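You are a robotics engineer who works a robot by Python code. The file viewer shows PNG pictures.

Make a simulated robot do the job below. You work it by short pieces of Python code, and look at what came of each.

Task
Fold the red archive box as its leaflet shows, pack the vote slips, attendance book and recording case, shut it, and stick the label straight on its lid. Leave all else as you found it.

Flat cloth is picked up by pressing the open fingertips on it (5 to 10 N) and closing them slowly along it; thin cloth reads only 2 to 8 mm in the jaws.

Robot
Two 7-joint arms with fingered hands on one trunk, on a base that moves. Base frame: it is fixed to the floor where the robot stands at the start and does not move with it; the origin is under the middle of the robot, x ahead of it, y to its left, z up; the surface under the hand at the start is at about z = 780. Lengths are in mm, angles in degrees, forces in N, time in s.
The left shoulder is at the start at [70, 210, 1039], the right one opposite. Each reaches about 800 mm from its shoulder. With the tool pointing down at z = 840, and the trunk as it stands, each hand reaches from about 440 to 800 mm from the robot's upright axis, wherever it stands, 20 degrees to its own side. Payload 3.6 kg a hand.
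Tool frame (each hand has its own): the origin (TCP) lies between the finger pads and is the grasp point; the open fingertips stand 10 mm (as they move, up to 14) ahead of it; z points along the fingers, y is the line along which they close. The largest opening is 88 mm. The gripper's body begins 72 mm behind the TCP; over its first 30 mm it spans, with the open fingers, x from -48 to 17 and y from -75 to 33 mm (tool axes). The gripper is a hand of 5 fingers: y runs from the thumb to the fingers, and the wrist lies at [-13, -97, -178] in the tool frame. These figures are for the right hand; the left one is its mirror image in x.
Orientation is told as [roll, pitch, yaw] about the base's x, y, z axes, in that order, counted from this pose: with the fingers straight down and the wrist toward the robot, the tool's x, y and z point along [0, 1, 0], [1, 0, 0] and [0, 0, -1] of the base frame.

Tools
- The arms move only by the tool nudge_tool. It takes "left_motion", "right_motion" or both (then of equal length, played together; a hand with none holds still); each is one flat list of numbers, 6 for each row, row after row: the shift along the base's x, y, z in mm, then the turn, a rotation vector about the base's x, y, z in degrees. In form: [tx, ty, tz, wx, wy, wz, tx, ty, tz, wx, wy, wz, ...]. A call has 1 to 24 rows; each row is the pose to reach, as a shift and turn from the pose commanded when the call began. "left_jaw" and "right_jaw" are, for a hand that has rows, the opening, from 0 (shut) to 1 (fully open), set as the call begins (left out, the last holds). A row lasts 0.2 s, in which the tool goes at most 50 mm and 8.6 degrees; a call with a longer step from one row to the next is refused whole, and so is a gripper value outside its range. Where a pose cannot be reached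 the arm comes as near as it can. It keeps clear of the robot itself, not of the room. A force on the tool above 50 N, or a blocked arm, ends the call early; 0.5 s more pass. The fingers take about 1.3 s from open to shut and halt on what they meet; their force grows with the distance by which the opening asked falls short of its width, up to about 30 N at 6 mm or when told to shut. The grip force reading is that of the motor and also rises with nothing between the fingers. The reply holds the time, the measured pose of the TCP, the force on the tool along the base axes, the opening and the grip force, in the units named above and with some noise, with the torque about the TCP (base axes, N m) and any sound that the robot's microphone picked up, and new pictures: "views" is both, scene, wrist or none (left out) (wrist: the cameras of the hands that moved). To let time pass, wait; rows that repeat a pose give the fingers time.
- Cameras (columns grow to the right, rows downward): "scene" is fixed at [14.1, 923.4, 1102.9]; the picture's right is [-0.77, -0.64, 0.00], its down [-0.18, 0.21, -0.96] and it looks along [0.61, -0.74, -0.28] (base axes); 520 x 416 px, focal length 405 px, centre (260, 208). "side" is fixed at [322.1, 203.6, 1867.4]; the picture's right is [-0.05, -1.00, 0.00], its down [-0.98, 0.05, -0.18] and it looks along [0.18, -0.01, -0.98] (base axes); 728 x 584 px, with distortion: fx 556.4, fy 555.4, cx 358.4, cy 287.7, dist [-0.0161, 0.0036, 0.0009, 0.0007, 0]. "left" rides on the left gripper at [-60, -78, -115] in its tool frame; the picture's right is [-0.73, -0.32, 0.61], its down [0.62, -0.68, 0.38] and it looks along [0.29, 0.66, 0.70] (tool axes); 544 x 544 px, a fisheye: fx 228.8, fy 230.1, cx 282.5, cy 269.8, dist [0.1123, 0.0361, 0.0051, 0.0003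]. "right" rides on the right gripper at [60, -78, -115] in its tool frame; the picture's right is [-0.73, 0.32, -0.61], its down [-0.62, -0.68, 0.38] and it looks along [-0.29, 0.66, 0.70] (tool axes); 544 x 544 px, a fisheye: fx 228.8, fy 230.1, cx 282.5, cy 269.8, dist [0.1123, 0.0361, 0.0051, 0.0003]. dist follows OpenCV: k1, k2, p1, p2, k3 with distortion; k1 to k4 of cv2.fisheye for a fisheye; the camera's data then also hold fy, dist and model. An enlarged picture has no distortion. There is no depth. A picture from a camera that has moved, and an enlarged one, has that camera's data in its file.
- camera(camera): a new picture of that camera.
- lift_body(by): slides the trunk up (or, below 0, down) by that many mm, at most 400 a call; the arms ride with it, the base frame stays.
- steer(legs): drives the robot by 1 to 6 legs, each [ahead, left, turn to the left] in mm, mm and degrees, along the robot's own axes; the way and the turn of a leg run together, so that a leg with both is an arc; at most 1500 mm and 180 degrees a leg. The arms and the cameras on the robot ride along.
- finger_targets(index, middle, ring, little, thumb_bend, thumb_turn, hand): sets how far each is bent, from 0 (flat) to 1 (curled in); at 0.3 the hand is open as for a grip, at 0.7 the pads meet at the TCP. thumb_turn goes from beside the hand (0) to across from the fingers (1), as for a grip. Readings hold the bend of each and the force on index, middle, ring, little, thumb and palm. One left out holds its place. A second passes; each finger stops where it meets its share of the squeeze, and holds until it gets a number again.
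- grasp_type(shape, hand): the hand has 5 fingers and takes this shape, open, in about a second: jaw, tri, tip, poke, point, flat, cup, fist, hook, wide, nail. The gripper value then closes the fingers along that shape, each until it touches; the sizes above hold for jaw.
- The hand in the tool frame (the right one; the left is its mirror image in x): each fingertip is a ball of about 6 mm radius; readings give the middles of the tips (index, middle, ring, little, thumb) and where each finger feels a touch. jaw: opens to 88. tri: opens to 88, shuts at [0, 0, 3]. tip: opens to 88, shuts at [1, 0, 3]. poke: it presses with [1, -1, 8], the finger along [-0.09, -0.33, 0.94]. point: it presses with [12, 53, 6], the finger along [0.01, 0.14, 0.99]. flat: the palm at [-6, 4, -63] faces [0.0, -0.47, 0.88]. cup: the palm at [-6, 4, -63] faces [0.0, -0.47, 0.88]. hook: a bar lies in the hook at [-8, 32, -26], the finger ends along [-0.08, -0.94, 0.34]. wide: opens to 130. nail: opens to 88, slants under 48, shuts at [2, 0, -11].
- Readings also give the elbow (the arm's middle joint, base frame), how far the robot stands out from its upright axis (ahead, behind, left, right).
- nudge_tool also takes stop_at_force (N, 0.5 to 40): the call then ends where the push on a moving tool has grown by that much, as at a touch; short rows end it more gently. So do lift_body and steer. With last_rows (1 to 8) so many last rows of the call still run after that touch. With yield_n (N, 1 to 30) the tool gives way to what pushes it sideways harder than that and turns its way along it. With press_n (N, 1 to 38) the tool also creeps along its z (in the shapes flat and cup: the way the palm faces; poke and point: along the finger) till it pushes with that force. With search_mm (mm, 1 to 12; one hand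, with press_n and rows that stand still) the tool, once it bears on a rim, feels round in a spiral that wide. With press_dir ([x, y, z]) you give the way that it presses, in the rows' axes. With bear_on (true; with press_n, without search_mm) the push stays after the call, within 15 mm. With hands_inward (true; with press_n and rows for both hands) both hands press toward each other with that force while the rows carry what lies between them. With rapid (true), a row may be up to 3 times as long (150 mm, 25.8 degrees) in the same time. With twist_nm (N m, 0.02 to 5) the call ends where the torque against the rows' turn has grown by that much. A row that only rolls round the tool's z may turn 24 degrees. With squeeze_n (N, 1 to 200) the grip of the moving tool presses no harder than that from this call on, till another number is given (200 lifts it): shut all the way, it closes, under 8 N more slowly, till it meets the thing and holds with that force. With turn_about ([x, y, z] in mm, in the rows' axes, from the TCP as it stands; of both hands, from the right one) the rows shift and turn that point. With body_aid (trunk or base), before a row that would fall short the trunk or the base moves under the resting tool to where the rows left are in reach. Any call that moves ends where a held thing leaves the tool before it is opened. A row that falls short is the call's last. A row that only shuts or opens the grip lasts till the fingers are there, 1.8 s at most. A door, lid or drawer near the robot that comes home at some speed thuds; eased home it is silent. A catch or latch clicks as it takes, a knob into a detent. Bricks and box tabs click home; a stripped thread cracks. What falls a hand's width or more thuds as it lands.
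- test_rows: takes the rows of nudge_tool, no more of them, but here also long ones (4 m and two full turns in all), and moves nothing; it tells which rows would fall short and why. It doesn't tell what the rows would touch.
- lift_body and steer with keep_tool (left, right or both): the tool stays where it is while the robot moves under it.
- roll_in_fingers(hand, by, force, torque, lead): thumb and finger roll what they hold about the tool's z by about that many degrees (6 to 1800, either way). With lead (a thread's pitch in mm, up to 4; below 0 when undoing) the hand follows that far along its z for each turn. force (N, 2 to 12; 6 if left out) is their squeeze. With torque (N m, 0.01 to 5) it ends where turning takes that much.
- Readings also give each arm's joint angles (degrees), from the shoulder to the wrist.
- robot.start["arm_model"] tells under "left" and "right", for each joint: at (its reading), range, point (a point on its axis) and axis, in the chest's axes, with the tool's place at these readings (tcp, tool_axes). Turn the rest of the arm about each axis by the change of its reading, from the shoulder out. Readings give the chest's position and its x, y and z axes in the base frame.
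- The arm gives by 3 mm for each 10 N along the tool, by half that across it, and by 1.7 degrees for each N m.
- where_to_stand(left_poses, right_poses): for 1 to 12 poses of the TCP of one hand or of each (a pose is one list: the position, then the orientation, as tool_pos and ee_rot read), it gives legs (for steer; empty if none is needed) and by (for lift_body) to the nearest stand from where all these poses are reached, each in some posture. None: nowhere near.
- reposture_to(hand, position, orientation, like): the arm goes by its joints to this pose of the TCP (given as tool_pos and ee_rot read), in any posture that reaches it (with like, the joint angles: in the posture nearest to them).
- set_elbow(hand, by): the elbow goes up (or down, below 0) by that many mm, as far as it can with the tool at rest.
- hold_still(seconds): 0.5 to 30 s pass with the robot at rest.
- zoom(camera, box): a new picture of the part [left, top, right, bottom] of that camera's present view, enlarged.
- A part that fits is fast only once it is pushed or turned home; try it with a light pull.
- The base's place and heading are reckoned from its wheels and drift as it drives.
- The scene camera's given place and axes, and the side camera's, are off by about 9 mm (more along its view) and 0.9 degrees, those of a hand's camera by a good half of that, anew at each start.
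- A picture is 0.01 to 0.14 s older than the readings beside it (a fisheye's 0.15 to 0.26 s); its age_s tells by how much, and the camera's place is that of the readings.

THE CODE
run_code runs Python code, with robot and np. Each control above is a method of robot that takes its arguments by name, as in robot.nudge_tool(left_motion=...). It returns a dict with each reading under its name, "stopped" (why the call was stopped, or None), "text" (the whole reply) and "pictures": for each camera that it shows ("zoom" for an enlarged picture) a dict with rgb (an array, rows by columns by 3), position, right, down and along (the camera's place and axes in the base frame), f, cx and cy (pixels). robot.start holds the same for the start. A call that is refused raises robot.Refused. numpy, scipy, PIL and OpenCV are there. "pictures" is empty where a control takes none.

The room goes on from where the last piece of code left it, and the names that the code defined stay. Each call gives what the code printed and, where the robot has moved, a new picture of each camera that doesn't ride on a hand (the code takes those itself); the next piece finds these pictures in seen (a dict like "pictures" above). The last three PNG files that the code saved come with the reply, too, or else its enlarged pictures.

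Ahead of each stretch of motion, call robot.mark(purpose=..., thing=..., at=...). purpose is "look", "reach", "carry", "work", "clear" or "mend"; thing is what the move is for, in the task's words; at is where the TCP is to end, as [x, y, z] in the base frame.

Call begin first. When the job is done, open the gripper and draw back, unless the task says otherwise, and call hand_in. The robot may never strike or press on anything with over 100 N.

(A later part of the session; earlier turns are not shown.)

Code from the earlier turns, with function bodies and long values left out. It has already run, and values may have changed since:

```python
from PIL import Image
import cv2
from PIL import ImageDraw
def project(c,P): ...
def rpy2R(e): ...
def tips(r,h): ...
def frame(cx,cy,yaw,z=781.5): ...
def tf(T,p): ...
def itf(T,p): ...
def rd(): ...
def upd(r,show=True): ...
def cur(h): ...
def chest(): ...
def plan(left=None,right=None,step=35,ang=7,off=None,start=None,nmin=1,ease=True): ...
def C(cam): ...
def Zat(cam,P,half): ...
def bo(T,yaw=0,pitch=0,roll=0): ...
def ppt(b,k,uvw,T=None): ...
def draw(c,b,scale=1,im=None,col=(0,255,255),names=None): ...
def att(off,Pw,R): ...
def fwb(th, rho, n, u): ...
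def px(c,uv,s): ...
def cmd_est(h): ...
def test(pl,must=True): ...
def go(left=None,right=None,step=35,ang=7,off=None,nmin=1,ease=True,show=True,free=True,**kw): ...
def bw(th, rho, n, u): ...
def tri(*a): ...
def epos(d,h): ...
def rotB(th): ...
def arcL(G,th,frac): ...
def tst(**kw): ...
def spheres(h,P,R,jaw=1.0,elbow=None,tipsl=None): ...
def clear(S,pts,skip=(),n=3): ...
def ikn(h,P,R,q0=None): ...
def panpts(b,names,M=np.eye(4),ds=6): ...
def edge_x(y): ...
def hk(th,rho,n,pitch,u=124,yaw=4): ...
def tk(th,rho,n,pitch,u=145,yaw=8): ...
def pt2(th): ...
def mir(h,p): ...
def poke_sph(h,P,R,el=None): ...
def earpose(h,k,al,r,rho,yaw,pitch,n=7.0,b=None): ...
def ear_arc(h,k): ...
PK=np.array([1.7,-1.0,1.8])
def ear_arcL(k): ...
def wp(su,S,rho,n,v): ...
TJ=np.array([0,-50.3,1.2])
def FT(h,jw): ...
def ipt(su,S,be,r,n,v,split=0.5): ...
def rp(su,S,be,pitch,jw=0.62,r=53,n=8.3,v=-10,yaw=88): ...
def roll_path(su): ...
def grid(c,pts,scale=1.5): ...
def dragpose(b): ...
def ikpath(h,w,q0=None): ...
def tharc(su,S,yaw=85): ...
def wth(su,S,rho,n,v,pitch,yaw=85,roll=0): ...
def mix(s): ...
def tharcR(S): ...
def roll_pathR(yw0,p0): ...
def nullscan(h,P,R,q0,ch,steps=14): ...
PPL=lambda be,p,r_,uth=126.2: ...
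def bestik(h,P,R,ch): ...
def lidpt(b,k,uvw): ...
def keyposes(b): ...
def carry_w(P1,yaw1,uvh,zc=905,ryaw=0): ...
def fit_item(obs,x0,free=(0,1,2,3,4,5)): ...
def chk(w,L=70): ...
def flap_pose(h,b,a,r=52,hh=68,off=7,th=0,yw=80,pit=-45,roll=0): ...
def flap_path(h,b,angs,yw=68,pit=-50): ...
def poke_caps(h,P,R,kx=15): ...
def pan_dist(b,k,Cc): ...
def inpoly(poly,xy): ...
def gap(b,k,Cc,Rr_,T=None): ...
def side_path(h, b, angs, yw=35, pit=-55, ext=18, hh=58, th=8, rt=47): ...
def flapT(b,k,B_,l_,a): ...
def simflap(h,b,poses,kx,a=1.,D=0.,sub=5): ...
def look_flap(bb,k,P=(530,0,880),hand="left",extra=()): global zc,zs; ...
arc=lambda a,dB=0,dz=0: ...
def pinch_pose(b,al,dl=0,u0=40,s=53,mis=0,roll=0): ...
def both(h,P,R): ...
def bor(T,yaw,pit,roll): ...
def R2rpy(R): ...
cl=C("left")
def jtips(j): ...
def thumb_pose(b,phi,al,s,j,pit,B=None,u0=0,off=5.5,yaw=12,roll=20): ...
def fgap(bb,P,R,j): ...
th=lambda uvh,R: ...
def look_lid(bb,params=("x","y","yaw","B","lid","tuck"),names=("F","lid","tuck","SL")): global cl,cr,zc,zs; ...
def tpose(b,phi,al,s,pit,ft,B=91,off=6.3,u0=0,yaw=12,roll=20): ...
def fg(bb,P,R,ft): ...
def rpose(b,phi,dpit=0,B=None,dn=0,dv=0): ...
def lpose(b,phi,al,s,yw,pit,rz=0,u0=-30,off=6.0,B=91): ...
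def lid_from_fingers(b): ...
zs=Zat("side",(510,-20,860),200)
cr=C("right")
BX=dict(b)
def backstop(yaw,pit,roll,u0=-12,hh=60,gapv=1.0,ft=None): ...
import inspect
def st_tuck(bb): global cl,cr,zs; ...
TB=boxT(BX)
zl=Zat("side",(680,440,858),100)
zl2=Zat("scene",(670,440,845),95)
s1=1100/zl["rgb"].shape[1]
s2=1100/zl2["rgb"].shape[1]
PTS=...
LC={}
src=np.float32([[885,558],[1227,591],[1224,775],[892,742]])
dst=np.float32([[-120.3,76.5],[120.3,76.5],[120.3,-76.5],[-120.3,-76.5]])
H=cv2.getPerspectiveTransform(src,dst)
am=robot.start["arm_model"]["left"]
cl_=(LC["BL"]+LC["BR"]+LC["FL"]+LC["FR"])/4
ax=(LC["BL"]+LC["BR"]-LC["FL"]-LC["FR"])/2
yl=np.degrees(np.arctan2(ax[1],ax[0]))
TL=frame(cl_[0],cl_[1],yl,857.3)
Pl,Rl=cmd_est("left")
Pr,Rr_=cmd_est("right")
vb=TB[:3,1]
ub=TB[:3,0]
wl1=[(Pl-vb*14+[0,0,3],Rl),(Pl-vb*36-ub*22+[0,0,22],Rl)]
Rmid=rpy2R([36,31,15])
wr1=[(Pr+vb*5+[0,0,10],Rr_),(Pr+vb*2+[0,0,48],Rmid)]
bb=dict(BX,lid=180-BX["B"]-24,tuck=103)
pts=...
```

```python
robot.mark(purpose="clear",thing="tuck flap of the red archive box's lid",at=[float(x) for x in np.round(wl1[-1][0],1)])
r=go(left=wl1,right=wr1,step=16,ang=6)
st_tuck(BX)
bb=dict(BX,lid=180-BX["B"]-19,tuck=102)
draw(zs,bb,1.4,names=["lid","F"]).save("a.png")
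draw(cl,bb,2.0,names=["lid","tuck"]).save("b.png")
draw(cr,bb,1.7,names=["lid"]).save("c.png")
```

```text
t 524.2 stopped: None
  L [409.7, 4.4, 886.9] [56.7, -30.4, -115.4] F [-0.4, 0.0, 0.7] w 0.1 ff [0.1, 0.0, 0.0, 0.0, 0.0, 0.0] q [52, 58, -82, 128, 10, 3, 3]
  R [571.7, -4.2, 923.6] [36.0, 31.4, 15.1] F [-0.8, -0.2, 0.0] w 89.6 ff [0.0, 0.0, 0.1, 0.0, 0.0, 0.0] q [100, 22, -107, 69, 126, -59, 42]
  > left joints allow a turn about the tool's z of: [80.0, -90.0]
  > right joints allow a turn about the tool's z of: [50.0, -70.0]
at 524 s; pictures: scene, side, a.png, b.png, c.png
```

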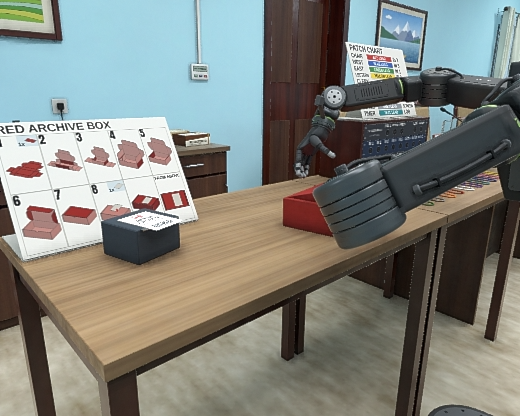

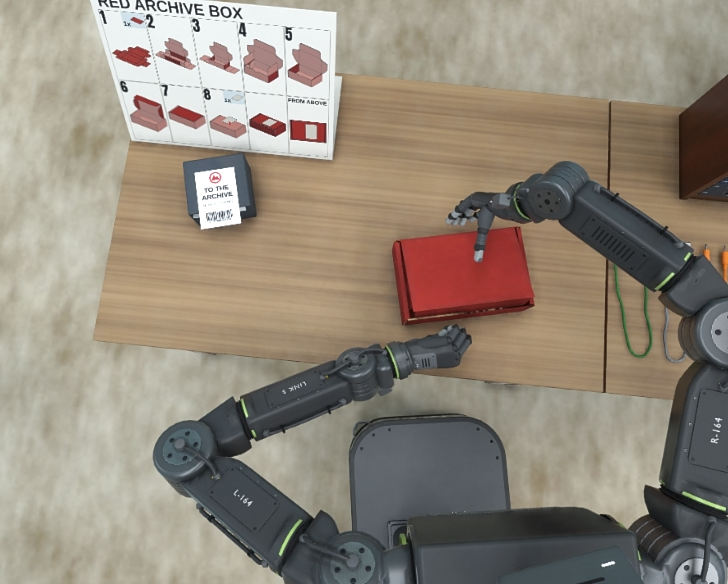

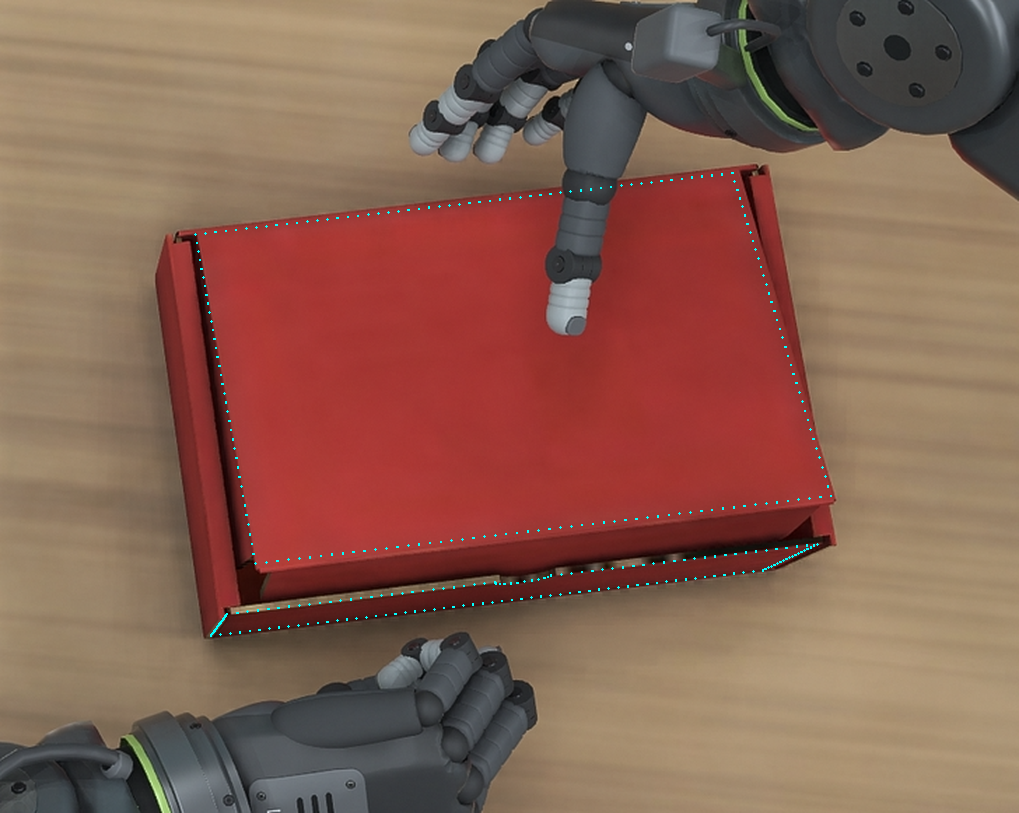

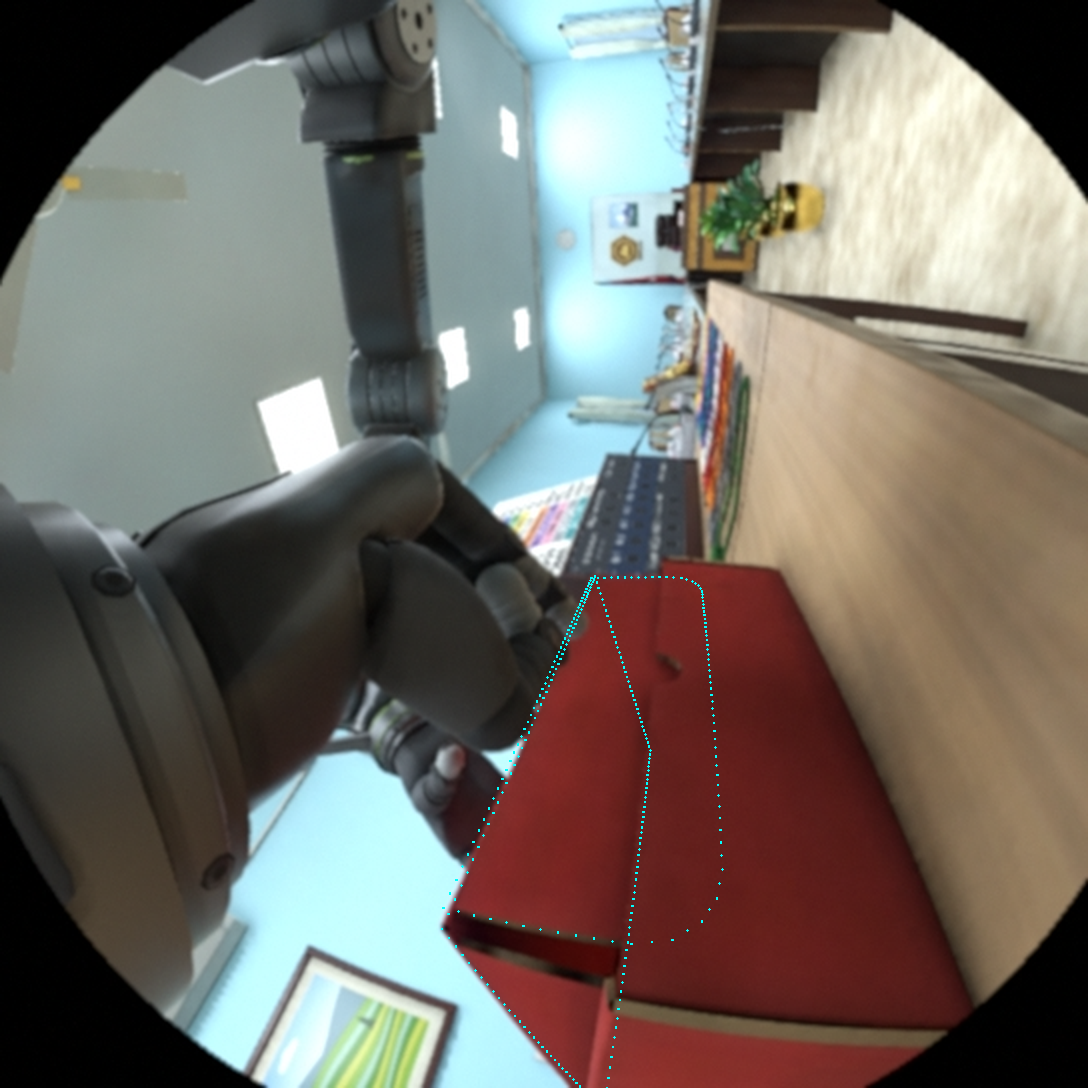

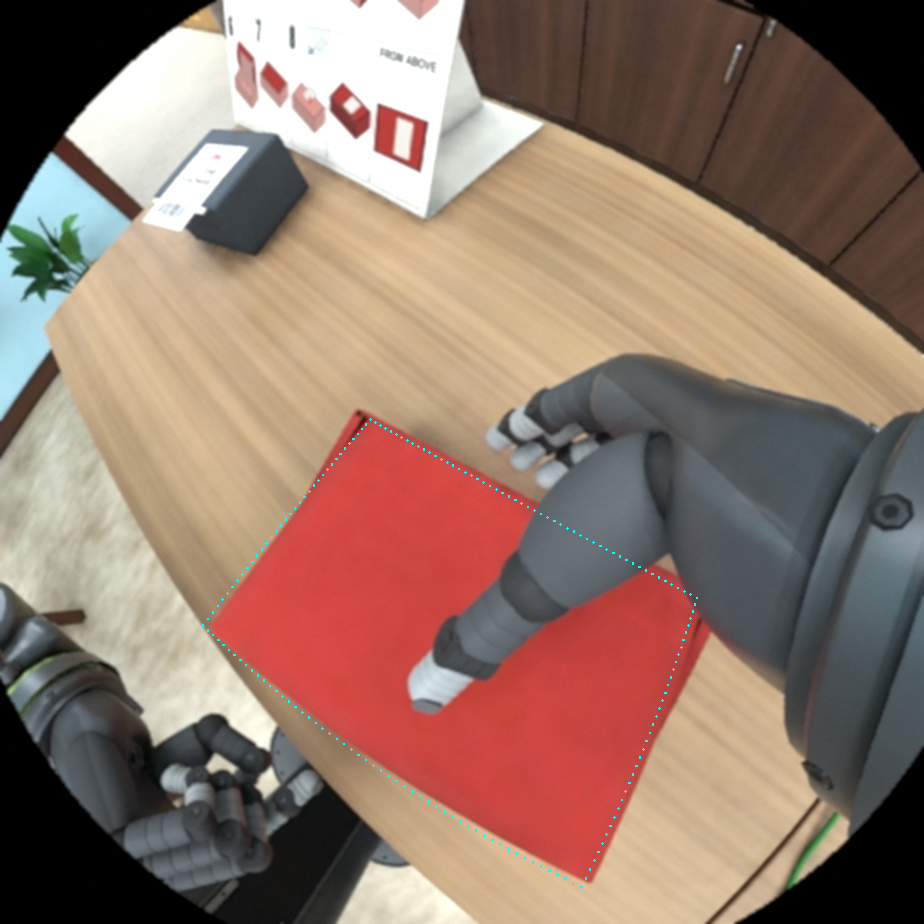

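```python
GP=np.array([1,0,3.])   # pinch centre in the left tool frame
def lgrasp(pit,back=0,up=0): return att(GP,tf(TL,[0,-45.5-back,up]),bo(TL,0,pit,0))
def lplace(pit,h,v=-44,u=20): return att(GP,tf(TB,[u,v,75+h]),bo(TB,0,pit,0))
for pit in (-58,-62,-65):
    mid=(np.array([470,230,895.]),rpy2R([15,-50,-40]))
    w=[mid,lgrasp(pit,50),lgrasp(pit),lgrasp(pit,10,60),lplace(pit,65),lplace(pit,18)]
    print(pit,tst(left=w)); print(ikpath("left",[x for x in plan(w,None,60,12)["left"]][::3]))
def rpress(phi,rot,d=125,u0=0,off=9.5):
    bb=dict(BX,lid=180-BX["B"]-phi); return (ppt(bb,"lid",(u0,146.5+d,0))+[0,0,off],rpy2R(rot))
for rot in ([10,5,12],[0,0,10],[20,8,15]):
    w=[(np.array([520,-10,935.]),rpy2R([22,15,14])),rpress(24,rot),rpress(10,rot),rpress(0,rot)]
    print(rot,tst(right=w),ikpath("right",w),np.round(w[-1][0],1))
```

```text
-58 every row is in reach
[[52, 58, -82, 128, 10, 4, 3, np.float64(0.0)], [0, 65, -28, 132, 23, 2, 2, np.float64(0.0)], [-22, 53, 6, 128, 33, -8, 10, np.float64(0.0)], [-7, 39, 10, 102, 30, -4, 9, np.float64(0.0)], [8, 28, 12, 103, 23, -20, 5, np.float64(0.0)], [0, -1, 4, 127, -2, -31, 0, np.float64(0.0)], [-17, -31, -18, 127, -31, -19, -6, np.float64(0.0)], [-35, -49, -24, 113, -45, 8, -8, np.float64(0.0)]]
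-62 every row is in reach
[[52, 58, -82, 128, 10, 4, 3, np.float64(0.0)], [0, 65, -28, 132, 23, 2, 2, np.float64(0.0)], [-22, 52, 6, 128, 33, -7, 9, np.float64(0.0)], [-7, 38, 9, 100, 30, 1, 7, np.float64(0.0)], [7, 27, 12, 102, 25, -14, 2, np.float64(0.0)], [-2, -3, 5, 125, 2, -24, -5, np.float64(0.0)], [-18, -33, -16, 126, -22, -11, -15, np.float64(0.0)], [-33, -46, -23, 111, -31, 12, -19, np.float64(0.0)]]
-65 every row is in reach
[[52, 58, -82, 128, 10, 4, 3, np.float64(0.0)], [0, 65, -28, 132, 23, 2, 2, np.float64(0.0)], [-22, 52, 6, 128, 33, -7, 9, np.float64(0.0)], [-7, 38, 9, 99, 30, 5, 7, np.float64(0.0)], [7, 27, 12, 101, 26, -9, 1, np.float64(0.0)], [-2, -4, 6, 124, 6, -19, -9, np.float64(0.0)], [-19, -32, -16, 124, -16, -7, -20, np.float64(0.0)], [-31, -43, -22, 109, -22, 15, -25, np.float64(0.0)]]
[10, 5, 12] every row is in reach [[115, 28, -119, 99, 103, -43, 62, np.float64(0.0)], [126, 23, -130, 116, 74, -40, 94, np.float64(0.0)], [123, 22, -132, 118, 65, -40, 101, np.float64(0.0)], [119, 22, -132, 118, 60, -40, 104, np.float64(0.0)]] [469.5 -19.  863.7]
[0, 0, 10] every row is in reach [[115, 28, -119, 99, 103, -43, 62, np.float64(0.0)], [129, 16, -131, 118, 67, -48, 102, np.float64(0.0)], [125, 15, -133, 120, 61, -49, 108, np.float64(0.0)], [122, 14, -134, 120, 56, -50, 112, np.float64(0.0)]] [469.5 -19.  863.7]
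[20, 8, 15] every row is in reach [[115, 28, -119, 99, 103, -43, 62, np.float64(0.0)], [121, 30, -128, 115, 81, -33, 83, np.float64(0.0)], [118, 29, -130, 116, 72, -32, 91, np.float64(0.0)], [115, 29, -130, 116, 65, -32, 95, np.float64(0.0)]] [469.5 -19.  863.7]
at 524 s; pictures: scene, side
```

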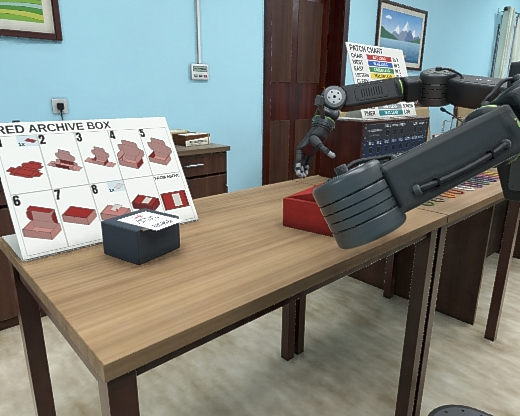

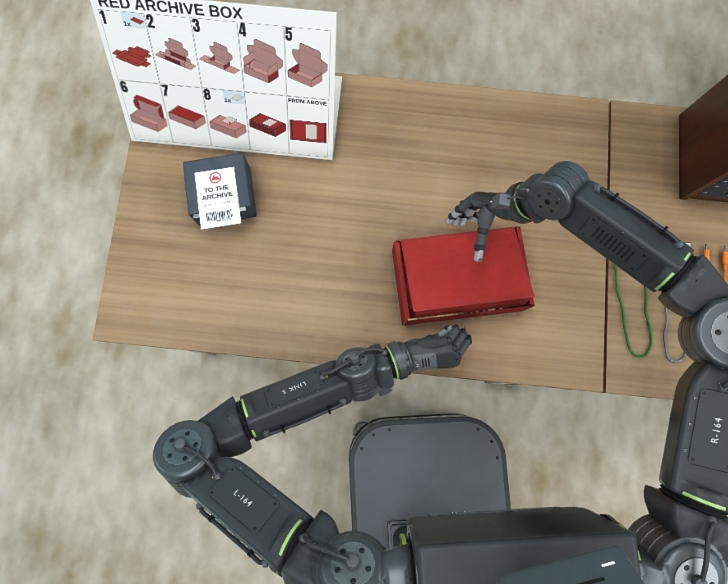

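```python
PIT=-62
wl2=[(np.array([405,110,905.]),rpy2R([42,-42,-88])),(np.array([470,270,900.]),rpy2R([15,-52,-38])),lgrasp(PIT,62,6)]
ROTP=[12,4,12]
wr2=[(np.array([522,-11,935.]),rpy2R([23,16,14])),rpress(23,ROTP)]
bb=dict(BX,lid=180-BX["B"]-19,tuck=102)
pts=panpts(bb,["lid","tuck","F","B","SL","SR"])
pl=plan(wl2,wr2,38,7.5)
for (P,R),(P2,R2) in zip(pl["left"],pl["right"]):
    S=poke_sph("left",P,R)+[("tip",P+R@mir("left",PK),6.5)]
    print(np.round(P),clear(S,pts,n=1),round(min(p[2]-r-780 for n,p,r in S)),"|",np.round(P2),clear(spheres("right",P2,R2,1.0),pts,n=1),clear(spheres("right",P2,R2,0.0),pts,n=1))
```

```text
[410.   4. 887.] [('tip', 35)] 54 | [572.  -4. 924.] [('tip2', 31)] [('tip2', 40)]
[408.  20. 891.] [('tip', 36)] 58 | [569.  -5. 926.] [('tip2', 32)] [('tip2', 41)]
[406.  50. 898.] [('tip', 37)] 67 | [562.  -5. 929.] [('tip2', 36)] [('tip2', 43)]
[405.  81. 903.] [('tip', 37)] 76 | [556.  -6. 931.] [('tip2', 38)] [('tip2', 44)]
[405. 110. 905.] [('tip', 42)] 82 | [549.  -7. 933.] [('tip2', 40)] [('tip2', 44)]
[409. 143. 905.] [('tip', 60)] 83 | [543.  -8. 934.] [('tip2', 41)] [('tip2', 44)]
[420. 175. 904.] [('tip', 84)] 84 | [537.  -9. 935.] [('tip2', 42)] [('tip2', 43)]
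[435. 207. 903.] [('tip', 111)] 86 | [530. -10. 935.] [('tip2', 42)] [('tip2', 42)]
[452. 237. 902.] [('tip', 138)] 90 | [523. -11. 935.] [('tip2', 43)] [('tip2', 41)]
[469. 267. 900.] [('tip', 165)] 94 | [517. -12. 935.] [('thtip', 41)] [('tip2', 39)]
[486. 299. 897.] [('thk', 192)] 88 | [510. -13. 933.] [('thtip', 36)] [('tip2', 36)]
[505. 329. 892.] [('cam', 213)] 79 | [504. -14. 930.] [('thtip', 31)] [('tip2', 32)]
[525. 358. 886.] [('cam', 214)] 69 | [497. -15. 926.] [('thtip', 26)] [('thtip', 26)]
[546. 386. 878.] [('cam', 217)] 55 | [490. -16. 921.] [('thtip', 22)] [('thtip', 19)]
[569. 413. 869.] [('cam', 223)] 41 | [483. -18. 915.] [('thtip', 21)] [('thtip', 12)]
[580. 426. 865.] [('cam', 227)] 35 | [480. -18. 912.] [('tip1', 21)] [('thtip', 8)]
at 524 s; pictures: none, as the robot has not moved
```

```python
robot.mark(purpose="reach",thing="lid of the red archive box (right hand), label (left hand)",at=[float(x) for x in np.round(wr2[-1][0],1)])
r=go(left=wl2,right=wr2,step=38,ang=7.5,right_jaw=0.0)
robot.mark(purpose="work",thing="lid of the red archive box",at=[float(x) for x in np.round(rpress(0,ROTP)[0],1)])
r=go(right=[rpress(p,ROTP) for p in (18,12,6,0,-2.5)],step=5,ang=6,stop_at_force=9)
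print("tips in box",np.round(itf(TB,tips(rd(),"right")),1))
zs=Zat("side",(510,-20,860),200); zc=Zat("scene",(510,0,840),170); cr=C("right")
bb=dict(BX,B=90,lid=90,tuck=90)
draw(zs,bb,1.4,names=["lid","F"]).save("a.png"); Image.fromarray(zc["rgb"]).resize((1040,832),Image.LANCZOS).save("b.png"); Image.fromarray(cr["rgb"]).resize((900,900),Image.LANCZOS).save("c.png")
```

```text
t 528.0 stopped: None
  L [580.4, 425.5, 864.4] [0.2, -62.2, 6.0] F [0.2, -0.2, -0.5] w 0.1 ff [0.1, 0.0, 0.1, 0.1, 0.0, 0.1] q [-2, 31, 12, 99, 22, -2, 9]
  R [479.5, -19.7, 913.7] [11.9, 3.8, 11.9] F [0.3, 0.6, 0.6] w 0.1 ff [0.0, 0.0, 0.1, 0.0, 0.1, 0.1] q [122, 28, -126, 118, 69, -43, 94]
  > left joints allow a turn about the tool's z of: [270.0, -40.0]
  > right joints allow a turn about the tool's z of: [110.0, -30.0]
t 530.9 stopped: None
  L [580.1, 425.6, 864.5] [0.1, -62.2, 6.1] F [-0.5, 0.3, -0.3] w 0.1 ff [0.0, 0.0, 0.1, 0.0, 0.0, 0.1] q [-2, 31, 12, 99, 22, -2, 9]
  R [470.9, -18.7, 863.7] [12.2, 3.9, 12.0] F [1.4, 0.4, 7.0] w 0.1 ff [0.1, 0.0, 5.0, 0.0, 0.0, 0.0] q [114, 27, -126, 119, 57, -44, 102]
  > right joints allow a turn about the tool's z of: [120.0, -40.0]
tips in box [[ -5.5 -50.4  81.8]
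 [  8.8 -47.1  79.2]
 [ 22.1 -45.   78.6]
 [ 34.5 -41.   86.2]
 [  0.  -43.9  83.7]]
at 531 s; pictures: scene, side, a.png, b.png, c.png
```

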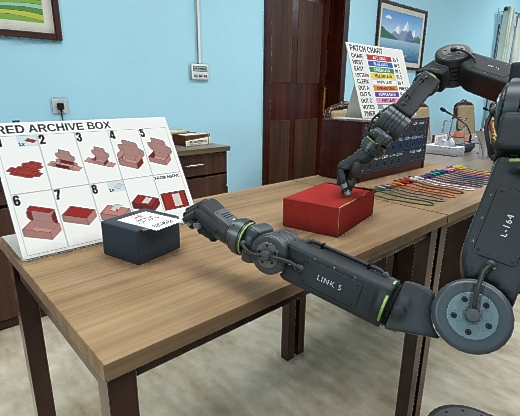

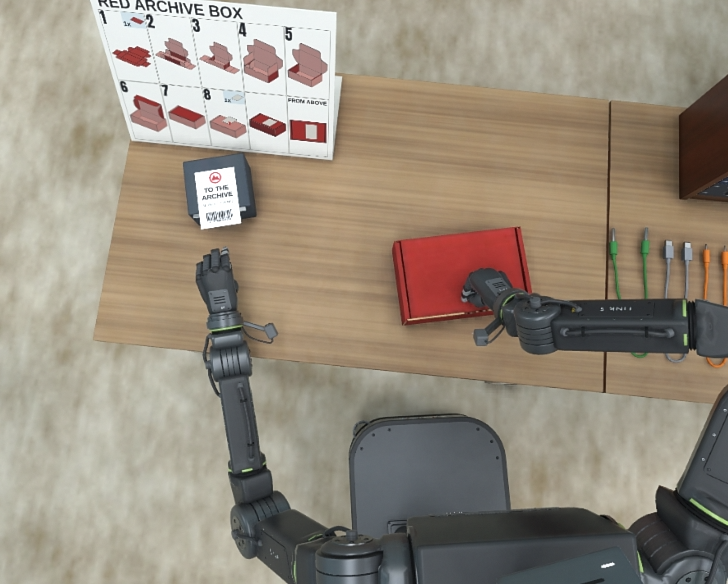

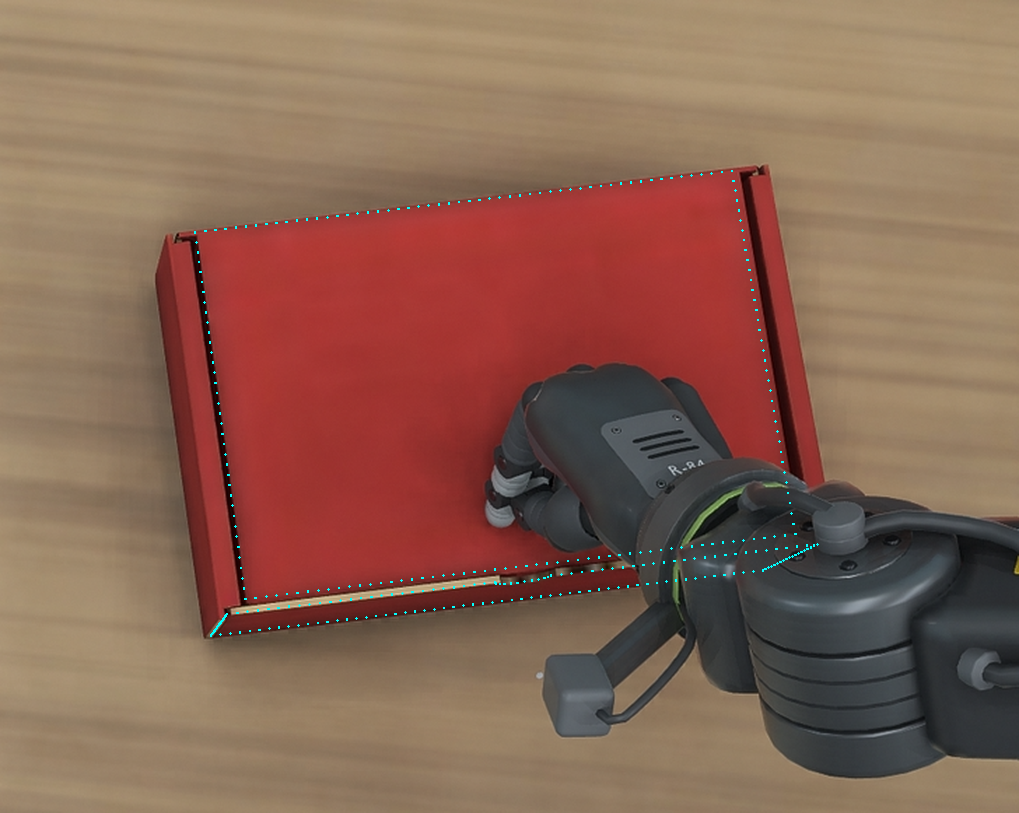

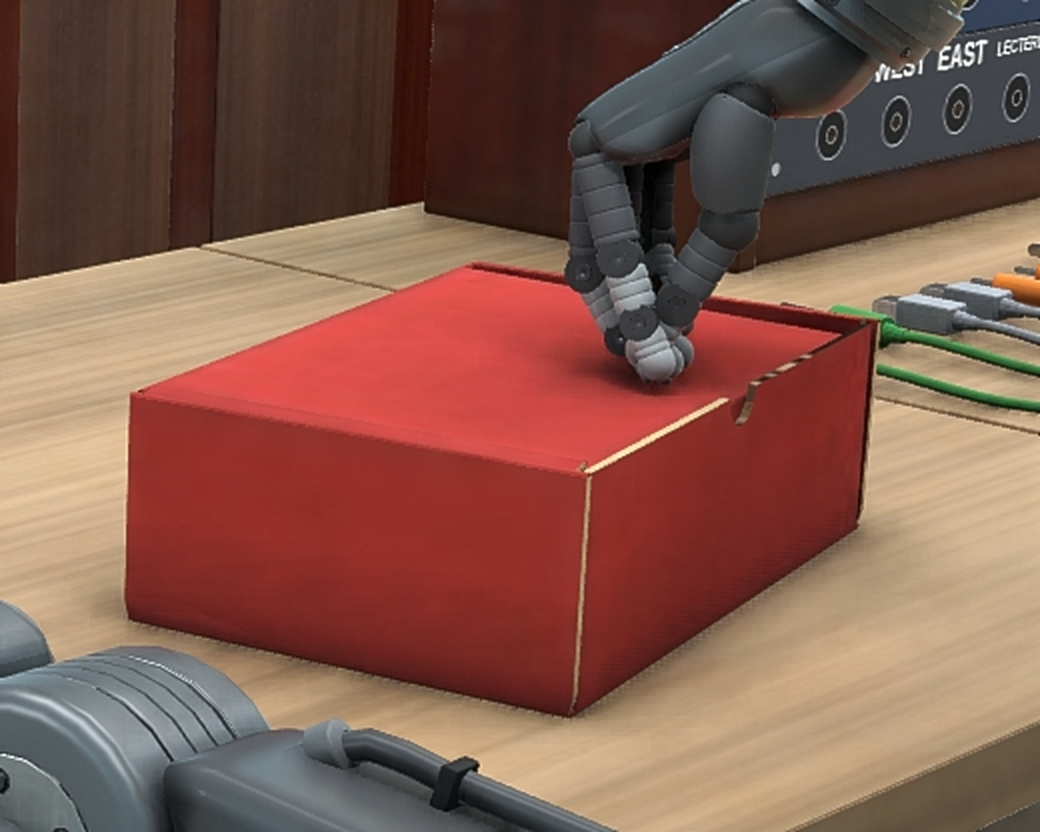

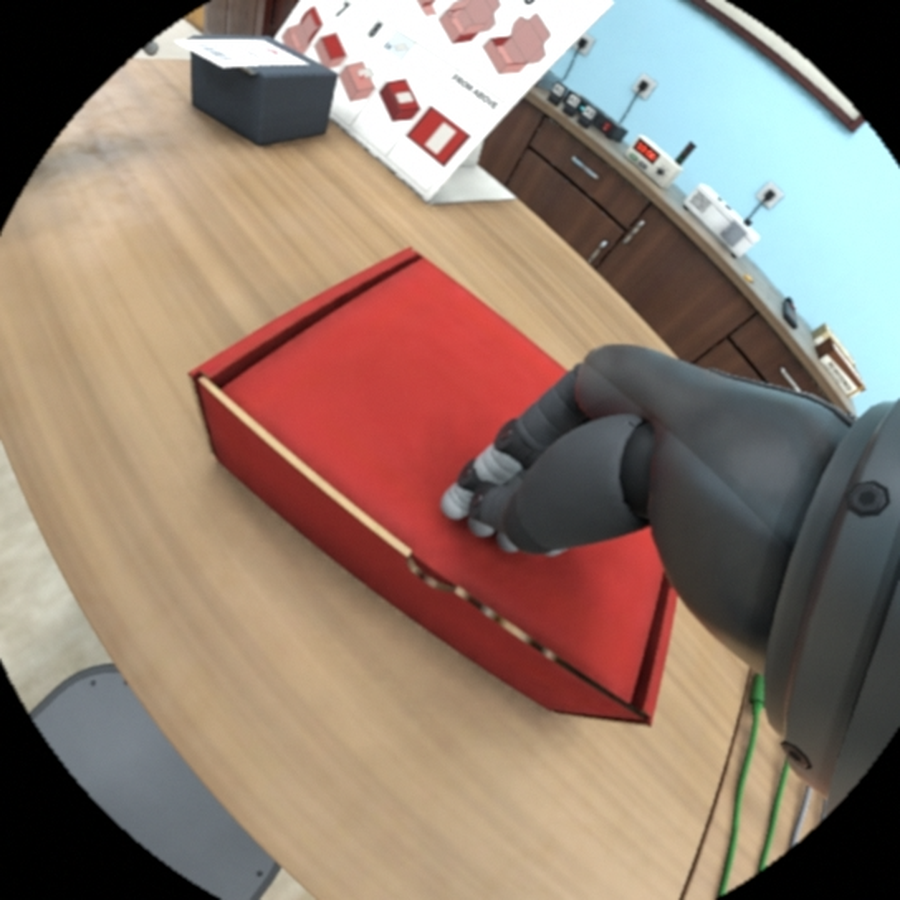

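```python
robot.mark(purpose="reach",thing="label",at=[float(x) for x in np.round(lgrasp(PIT)[0],1)])
r=upd(robot.grasp_type(shape="tri",hand="left"))
P,R=cur("left"); print("tips tool",np.round((tips(rd(),"left")-P)@R,1)); print("tips label",np.round(itf(TL,tips(rd(),"left")),1))
cl=C("left"); zl2=Zat("scene",(620,435,850),120); zl=Zat("side",(640,440,858),120)
def drawlab(c,T,scale=1,im=None,col=(0,200,0)):
    if im is None:
        im=Image.fromarray(c["rgb"]); im=im.resize((int(im.width*scale),int(im.height*scale)),Image.LANCZOS)
    d=ImageDraw.Draw(im); poly=np.array([(-38.1,-57.15),(38.1,-57.15),(38.1,57.15),(-38.1,57.15)])
    pts=np.concatenate([np.linspace(poly[i],poly[(i+1)%4],25,endpoint=False) for i in range(4)])
    for x,y in (project(c,tf(T,np.c_[pts,np.zeros(len(pts))]))+0.5)*scale-0.5: d.ellipse([x-1,y-1,x+1,y+1],fill=col)
    return im
def drawtips(im,c,h,scale,col=(255,255,0)):
    d=ImageDraw.Draw(im)
    for t in tips(rd(),h):
        x,y=(project(c,t)+0.5)*scale-0.5; rr=6.2*c["f"]/np.linalg.norm(t-c["position"])*scale; d.ellipse([x-rr,y-rr,x+rr,y+rr],outline=col)
    return im
drawtips(drawlab(cl,TL,2),cl,"left",2).save("a.png"); drawtips(drawlab(zl2,TL,2),zl2,"left",2).save("b.png"); drawtips(drawlab(zl,TL,1.4),zl,"left",1.4).save("c.png")
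```

```text
t 531.8 stopped: None
  L [580.3, 425.6, 864.4] [0.1, -62.2, 6.1] F [0.0, 1.0, 0.0] w 81.4 ff [0.0, 0.0, 0.0, 0.0, 0.0, 0.0] q [-2, 31, 12, 98, 22, -2, 9]
  R [471.1, -18.6, 863.5] [12.1, 3.9, 12.0] F [0.5, 0.1, 7.7] w 0.1 ff [0.0, 0.0, 5.2, 0.0, 0.0, 0.0] q [114, 27, -126, 119, 57, -44, 102]
tips tool [[ -5.8  46.6   2.9]
 [  8.7  46.5   3.7]
 [ 21.5  -6.5 -46.9]
 [ 30.9  -6.6 -51.7]
 [  0.  -46.3   2.2]]
tips label [[   7.6  -85.8   47. ]
 [  -6.9  -85.2   46.5]
 [ -19.7 -154.6   23.2]
 [ -29.1 -158.9   25.4]
 [   1.8 -129.8  -34.9]]
at 532 s; pictures: scene, side, a.png, b.png, c.png
```

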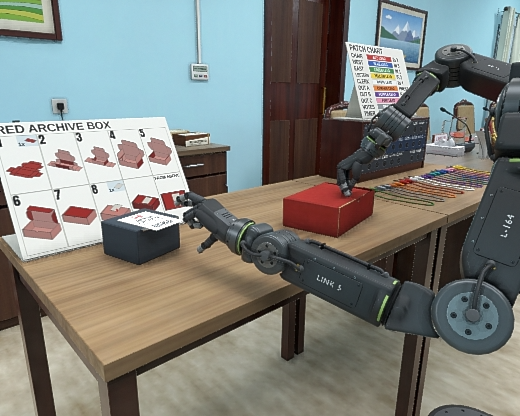

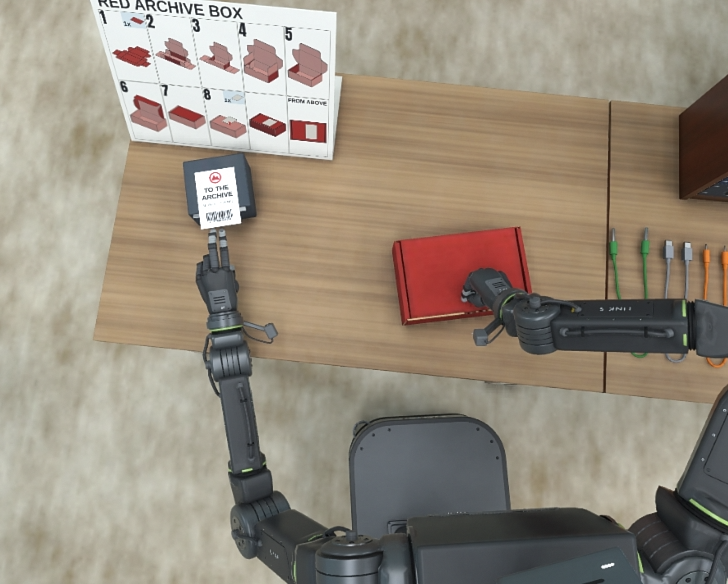

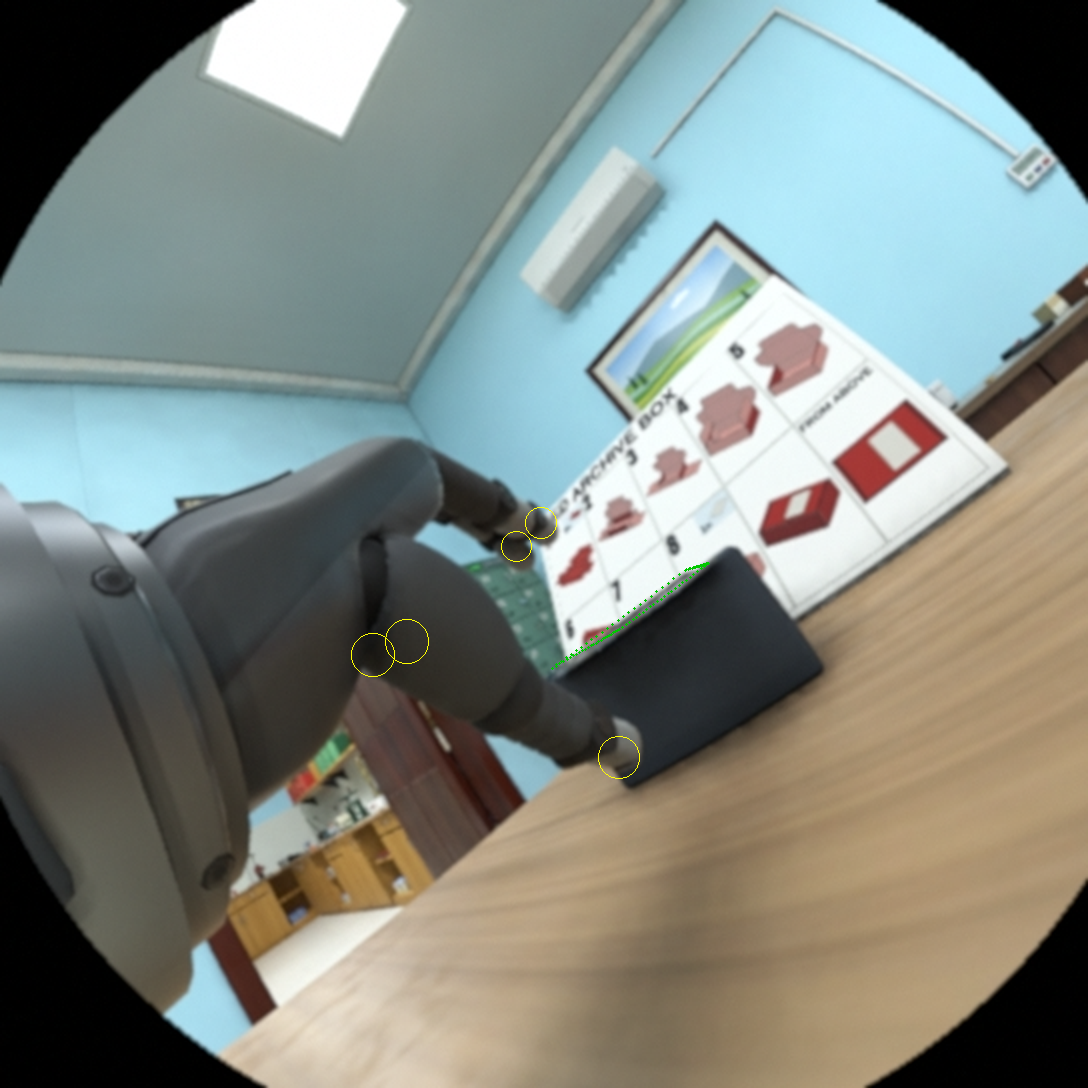

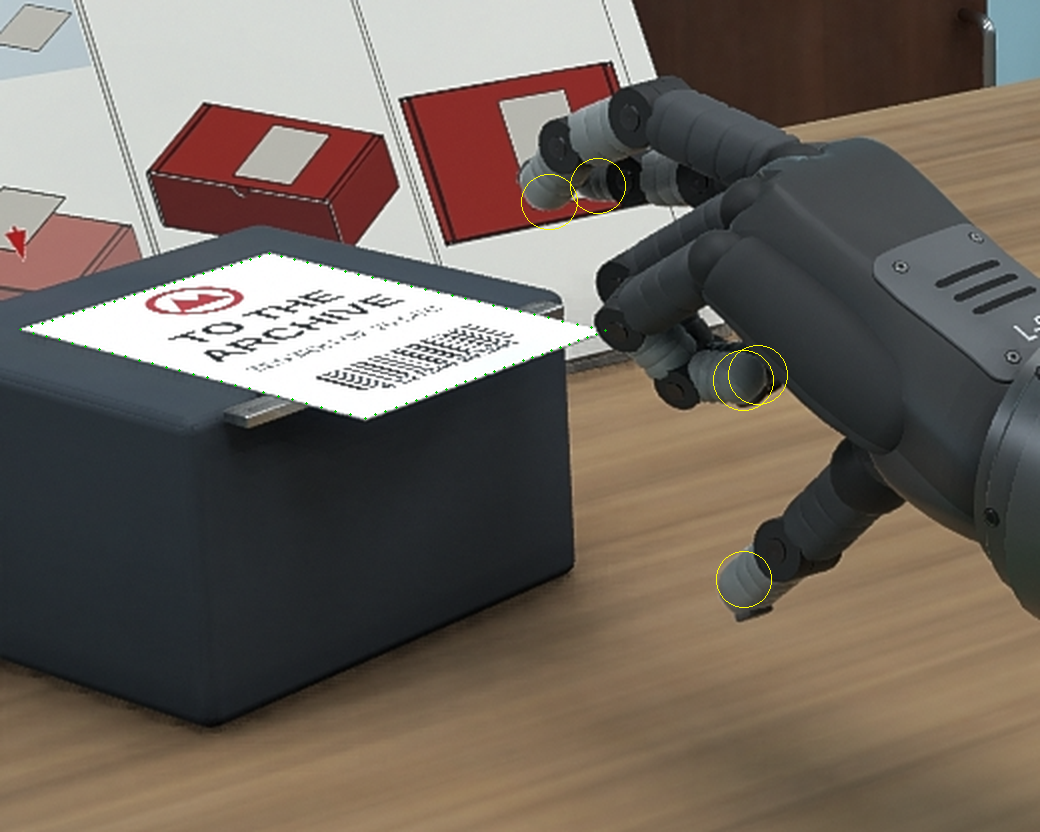

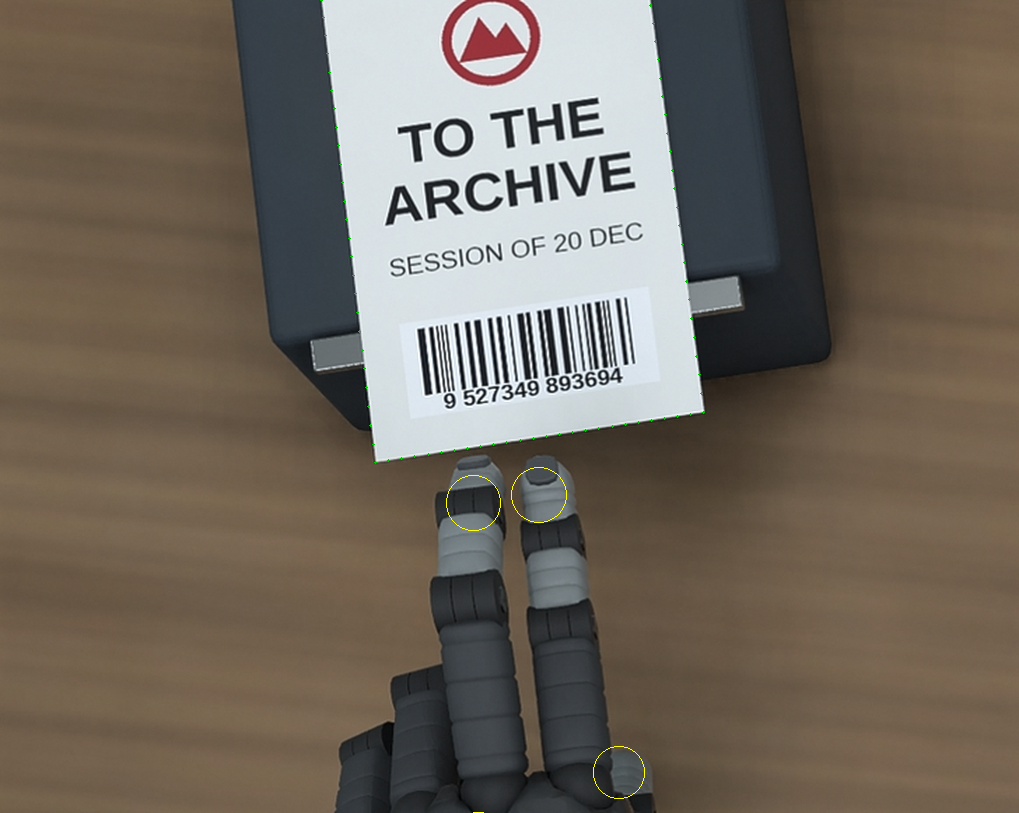

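```python
def lgrasp(pit,back=0,up=0): return att(GP,tf(TL,[0,-43.5-back,up]),bo(TL,0,pit,0))
r=go(left=[lgrasp(PIT,25,1),lgrasp(PIT)],step=14,ang=6,left_jaw=0.25)
P,R=cur("left"); print("target",np.round(lgrasp(PIT)[0],1)); print("tips tool",np.round((tips(rd(),"left")-P)@R,1)); print("tips label",np.round(itf(TL,tips(rd(),"left")),1))
cl=C("left"); zl2=Zat("scene",(640,435,855),80); zl=Zat("side",(650,440,858),100)
drawtips(drawlab(cl,TL,2),cl,"left",2).save("a.png"); drawtips(drawlab(zl2,TL,2),zl2,"left",2).save("b.png"); drawtips(drawlab(zl,TL,1.4),zl,"left",1.4).save("c.png")
```

```text
t 534.1 stopped: None
  L [645.1, 435.1, 858.9] [0.1, -62.2, 6.1] F [0.9, 0.6, -0.4] w 20.2 ff [0.0, 0.0, 0.1, 0.1, 0.0, 0.0] q [12, 32, 3, 83, 22, 2, 9]
  R [471.1, -18.6, 863.5] [12.1, 3.9, 12.0] F [0.8, -0.6, 7.5] w 0.1 ff [0.1, 0.1, 4.8, 0.0, 0.0, 0.0] q [114, 27, -126, 119, 57, -44, 102]
  > left joints allow a turn about the tool's z of: [280.0, -50.0]
target [643.8 433.3 858.7]
tips tool [[ -7.6  17.5   3.7]
 [  6.8  16.3   2.5]
 [ 21.5  -6.5 -46.9]
 [ 30.8  -7.4 -52.1]
 [ -0.2 -15.2   1.8]]
tips label [[  7.  -33.2  15.3]
 [ -7.4 -34.9  14.9]
 [-22.1 -89.2  17.7]
 [-31.4 -94.2  19.4]
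 [ -0.5 -50.2 -12.7]]
at 534 s; pictures: scene, side, a.png, b.png, c.png
```

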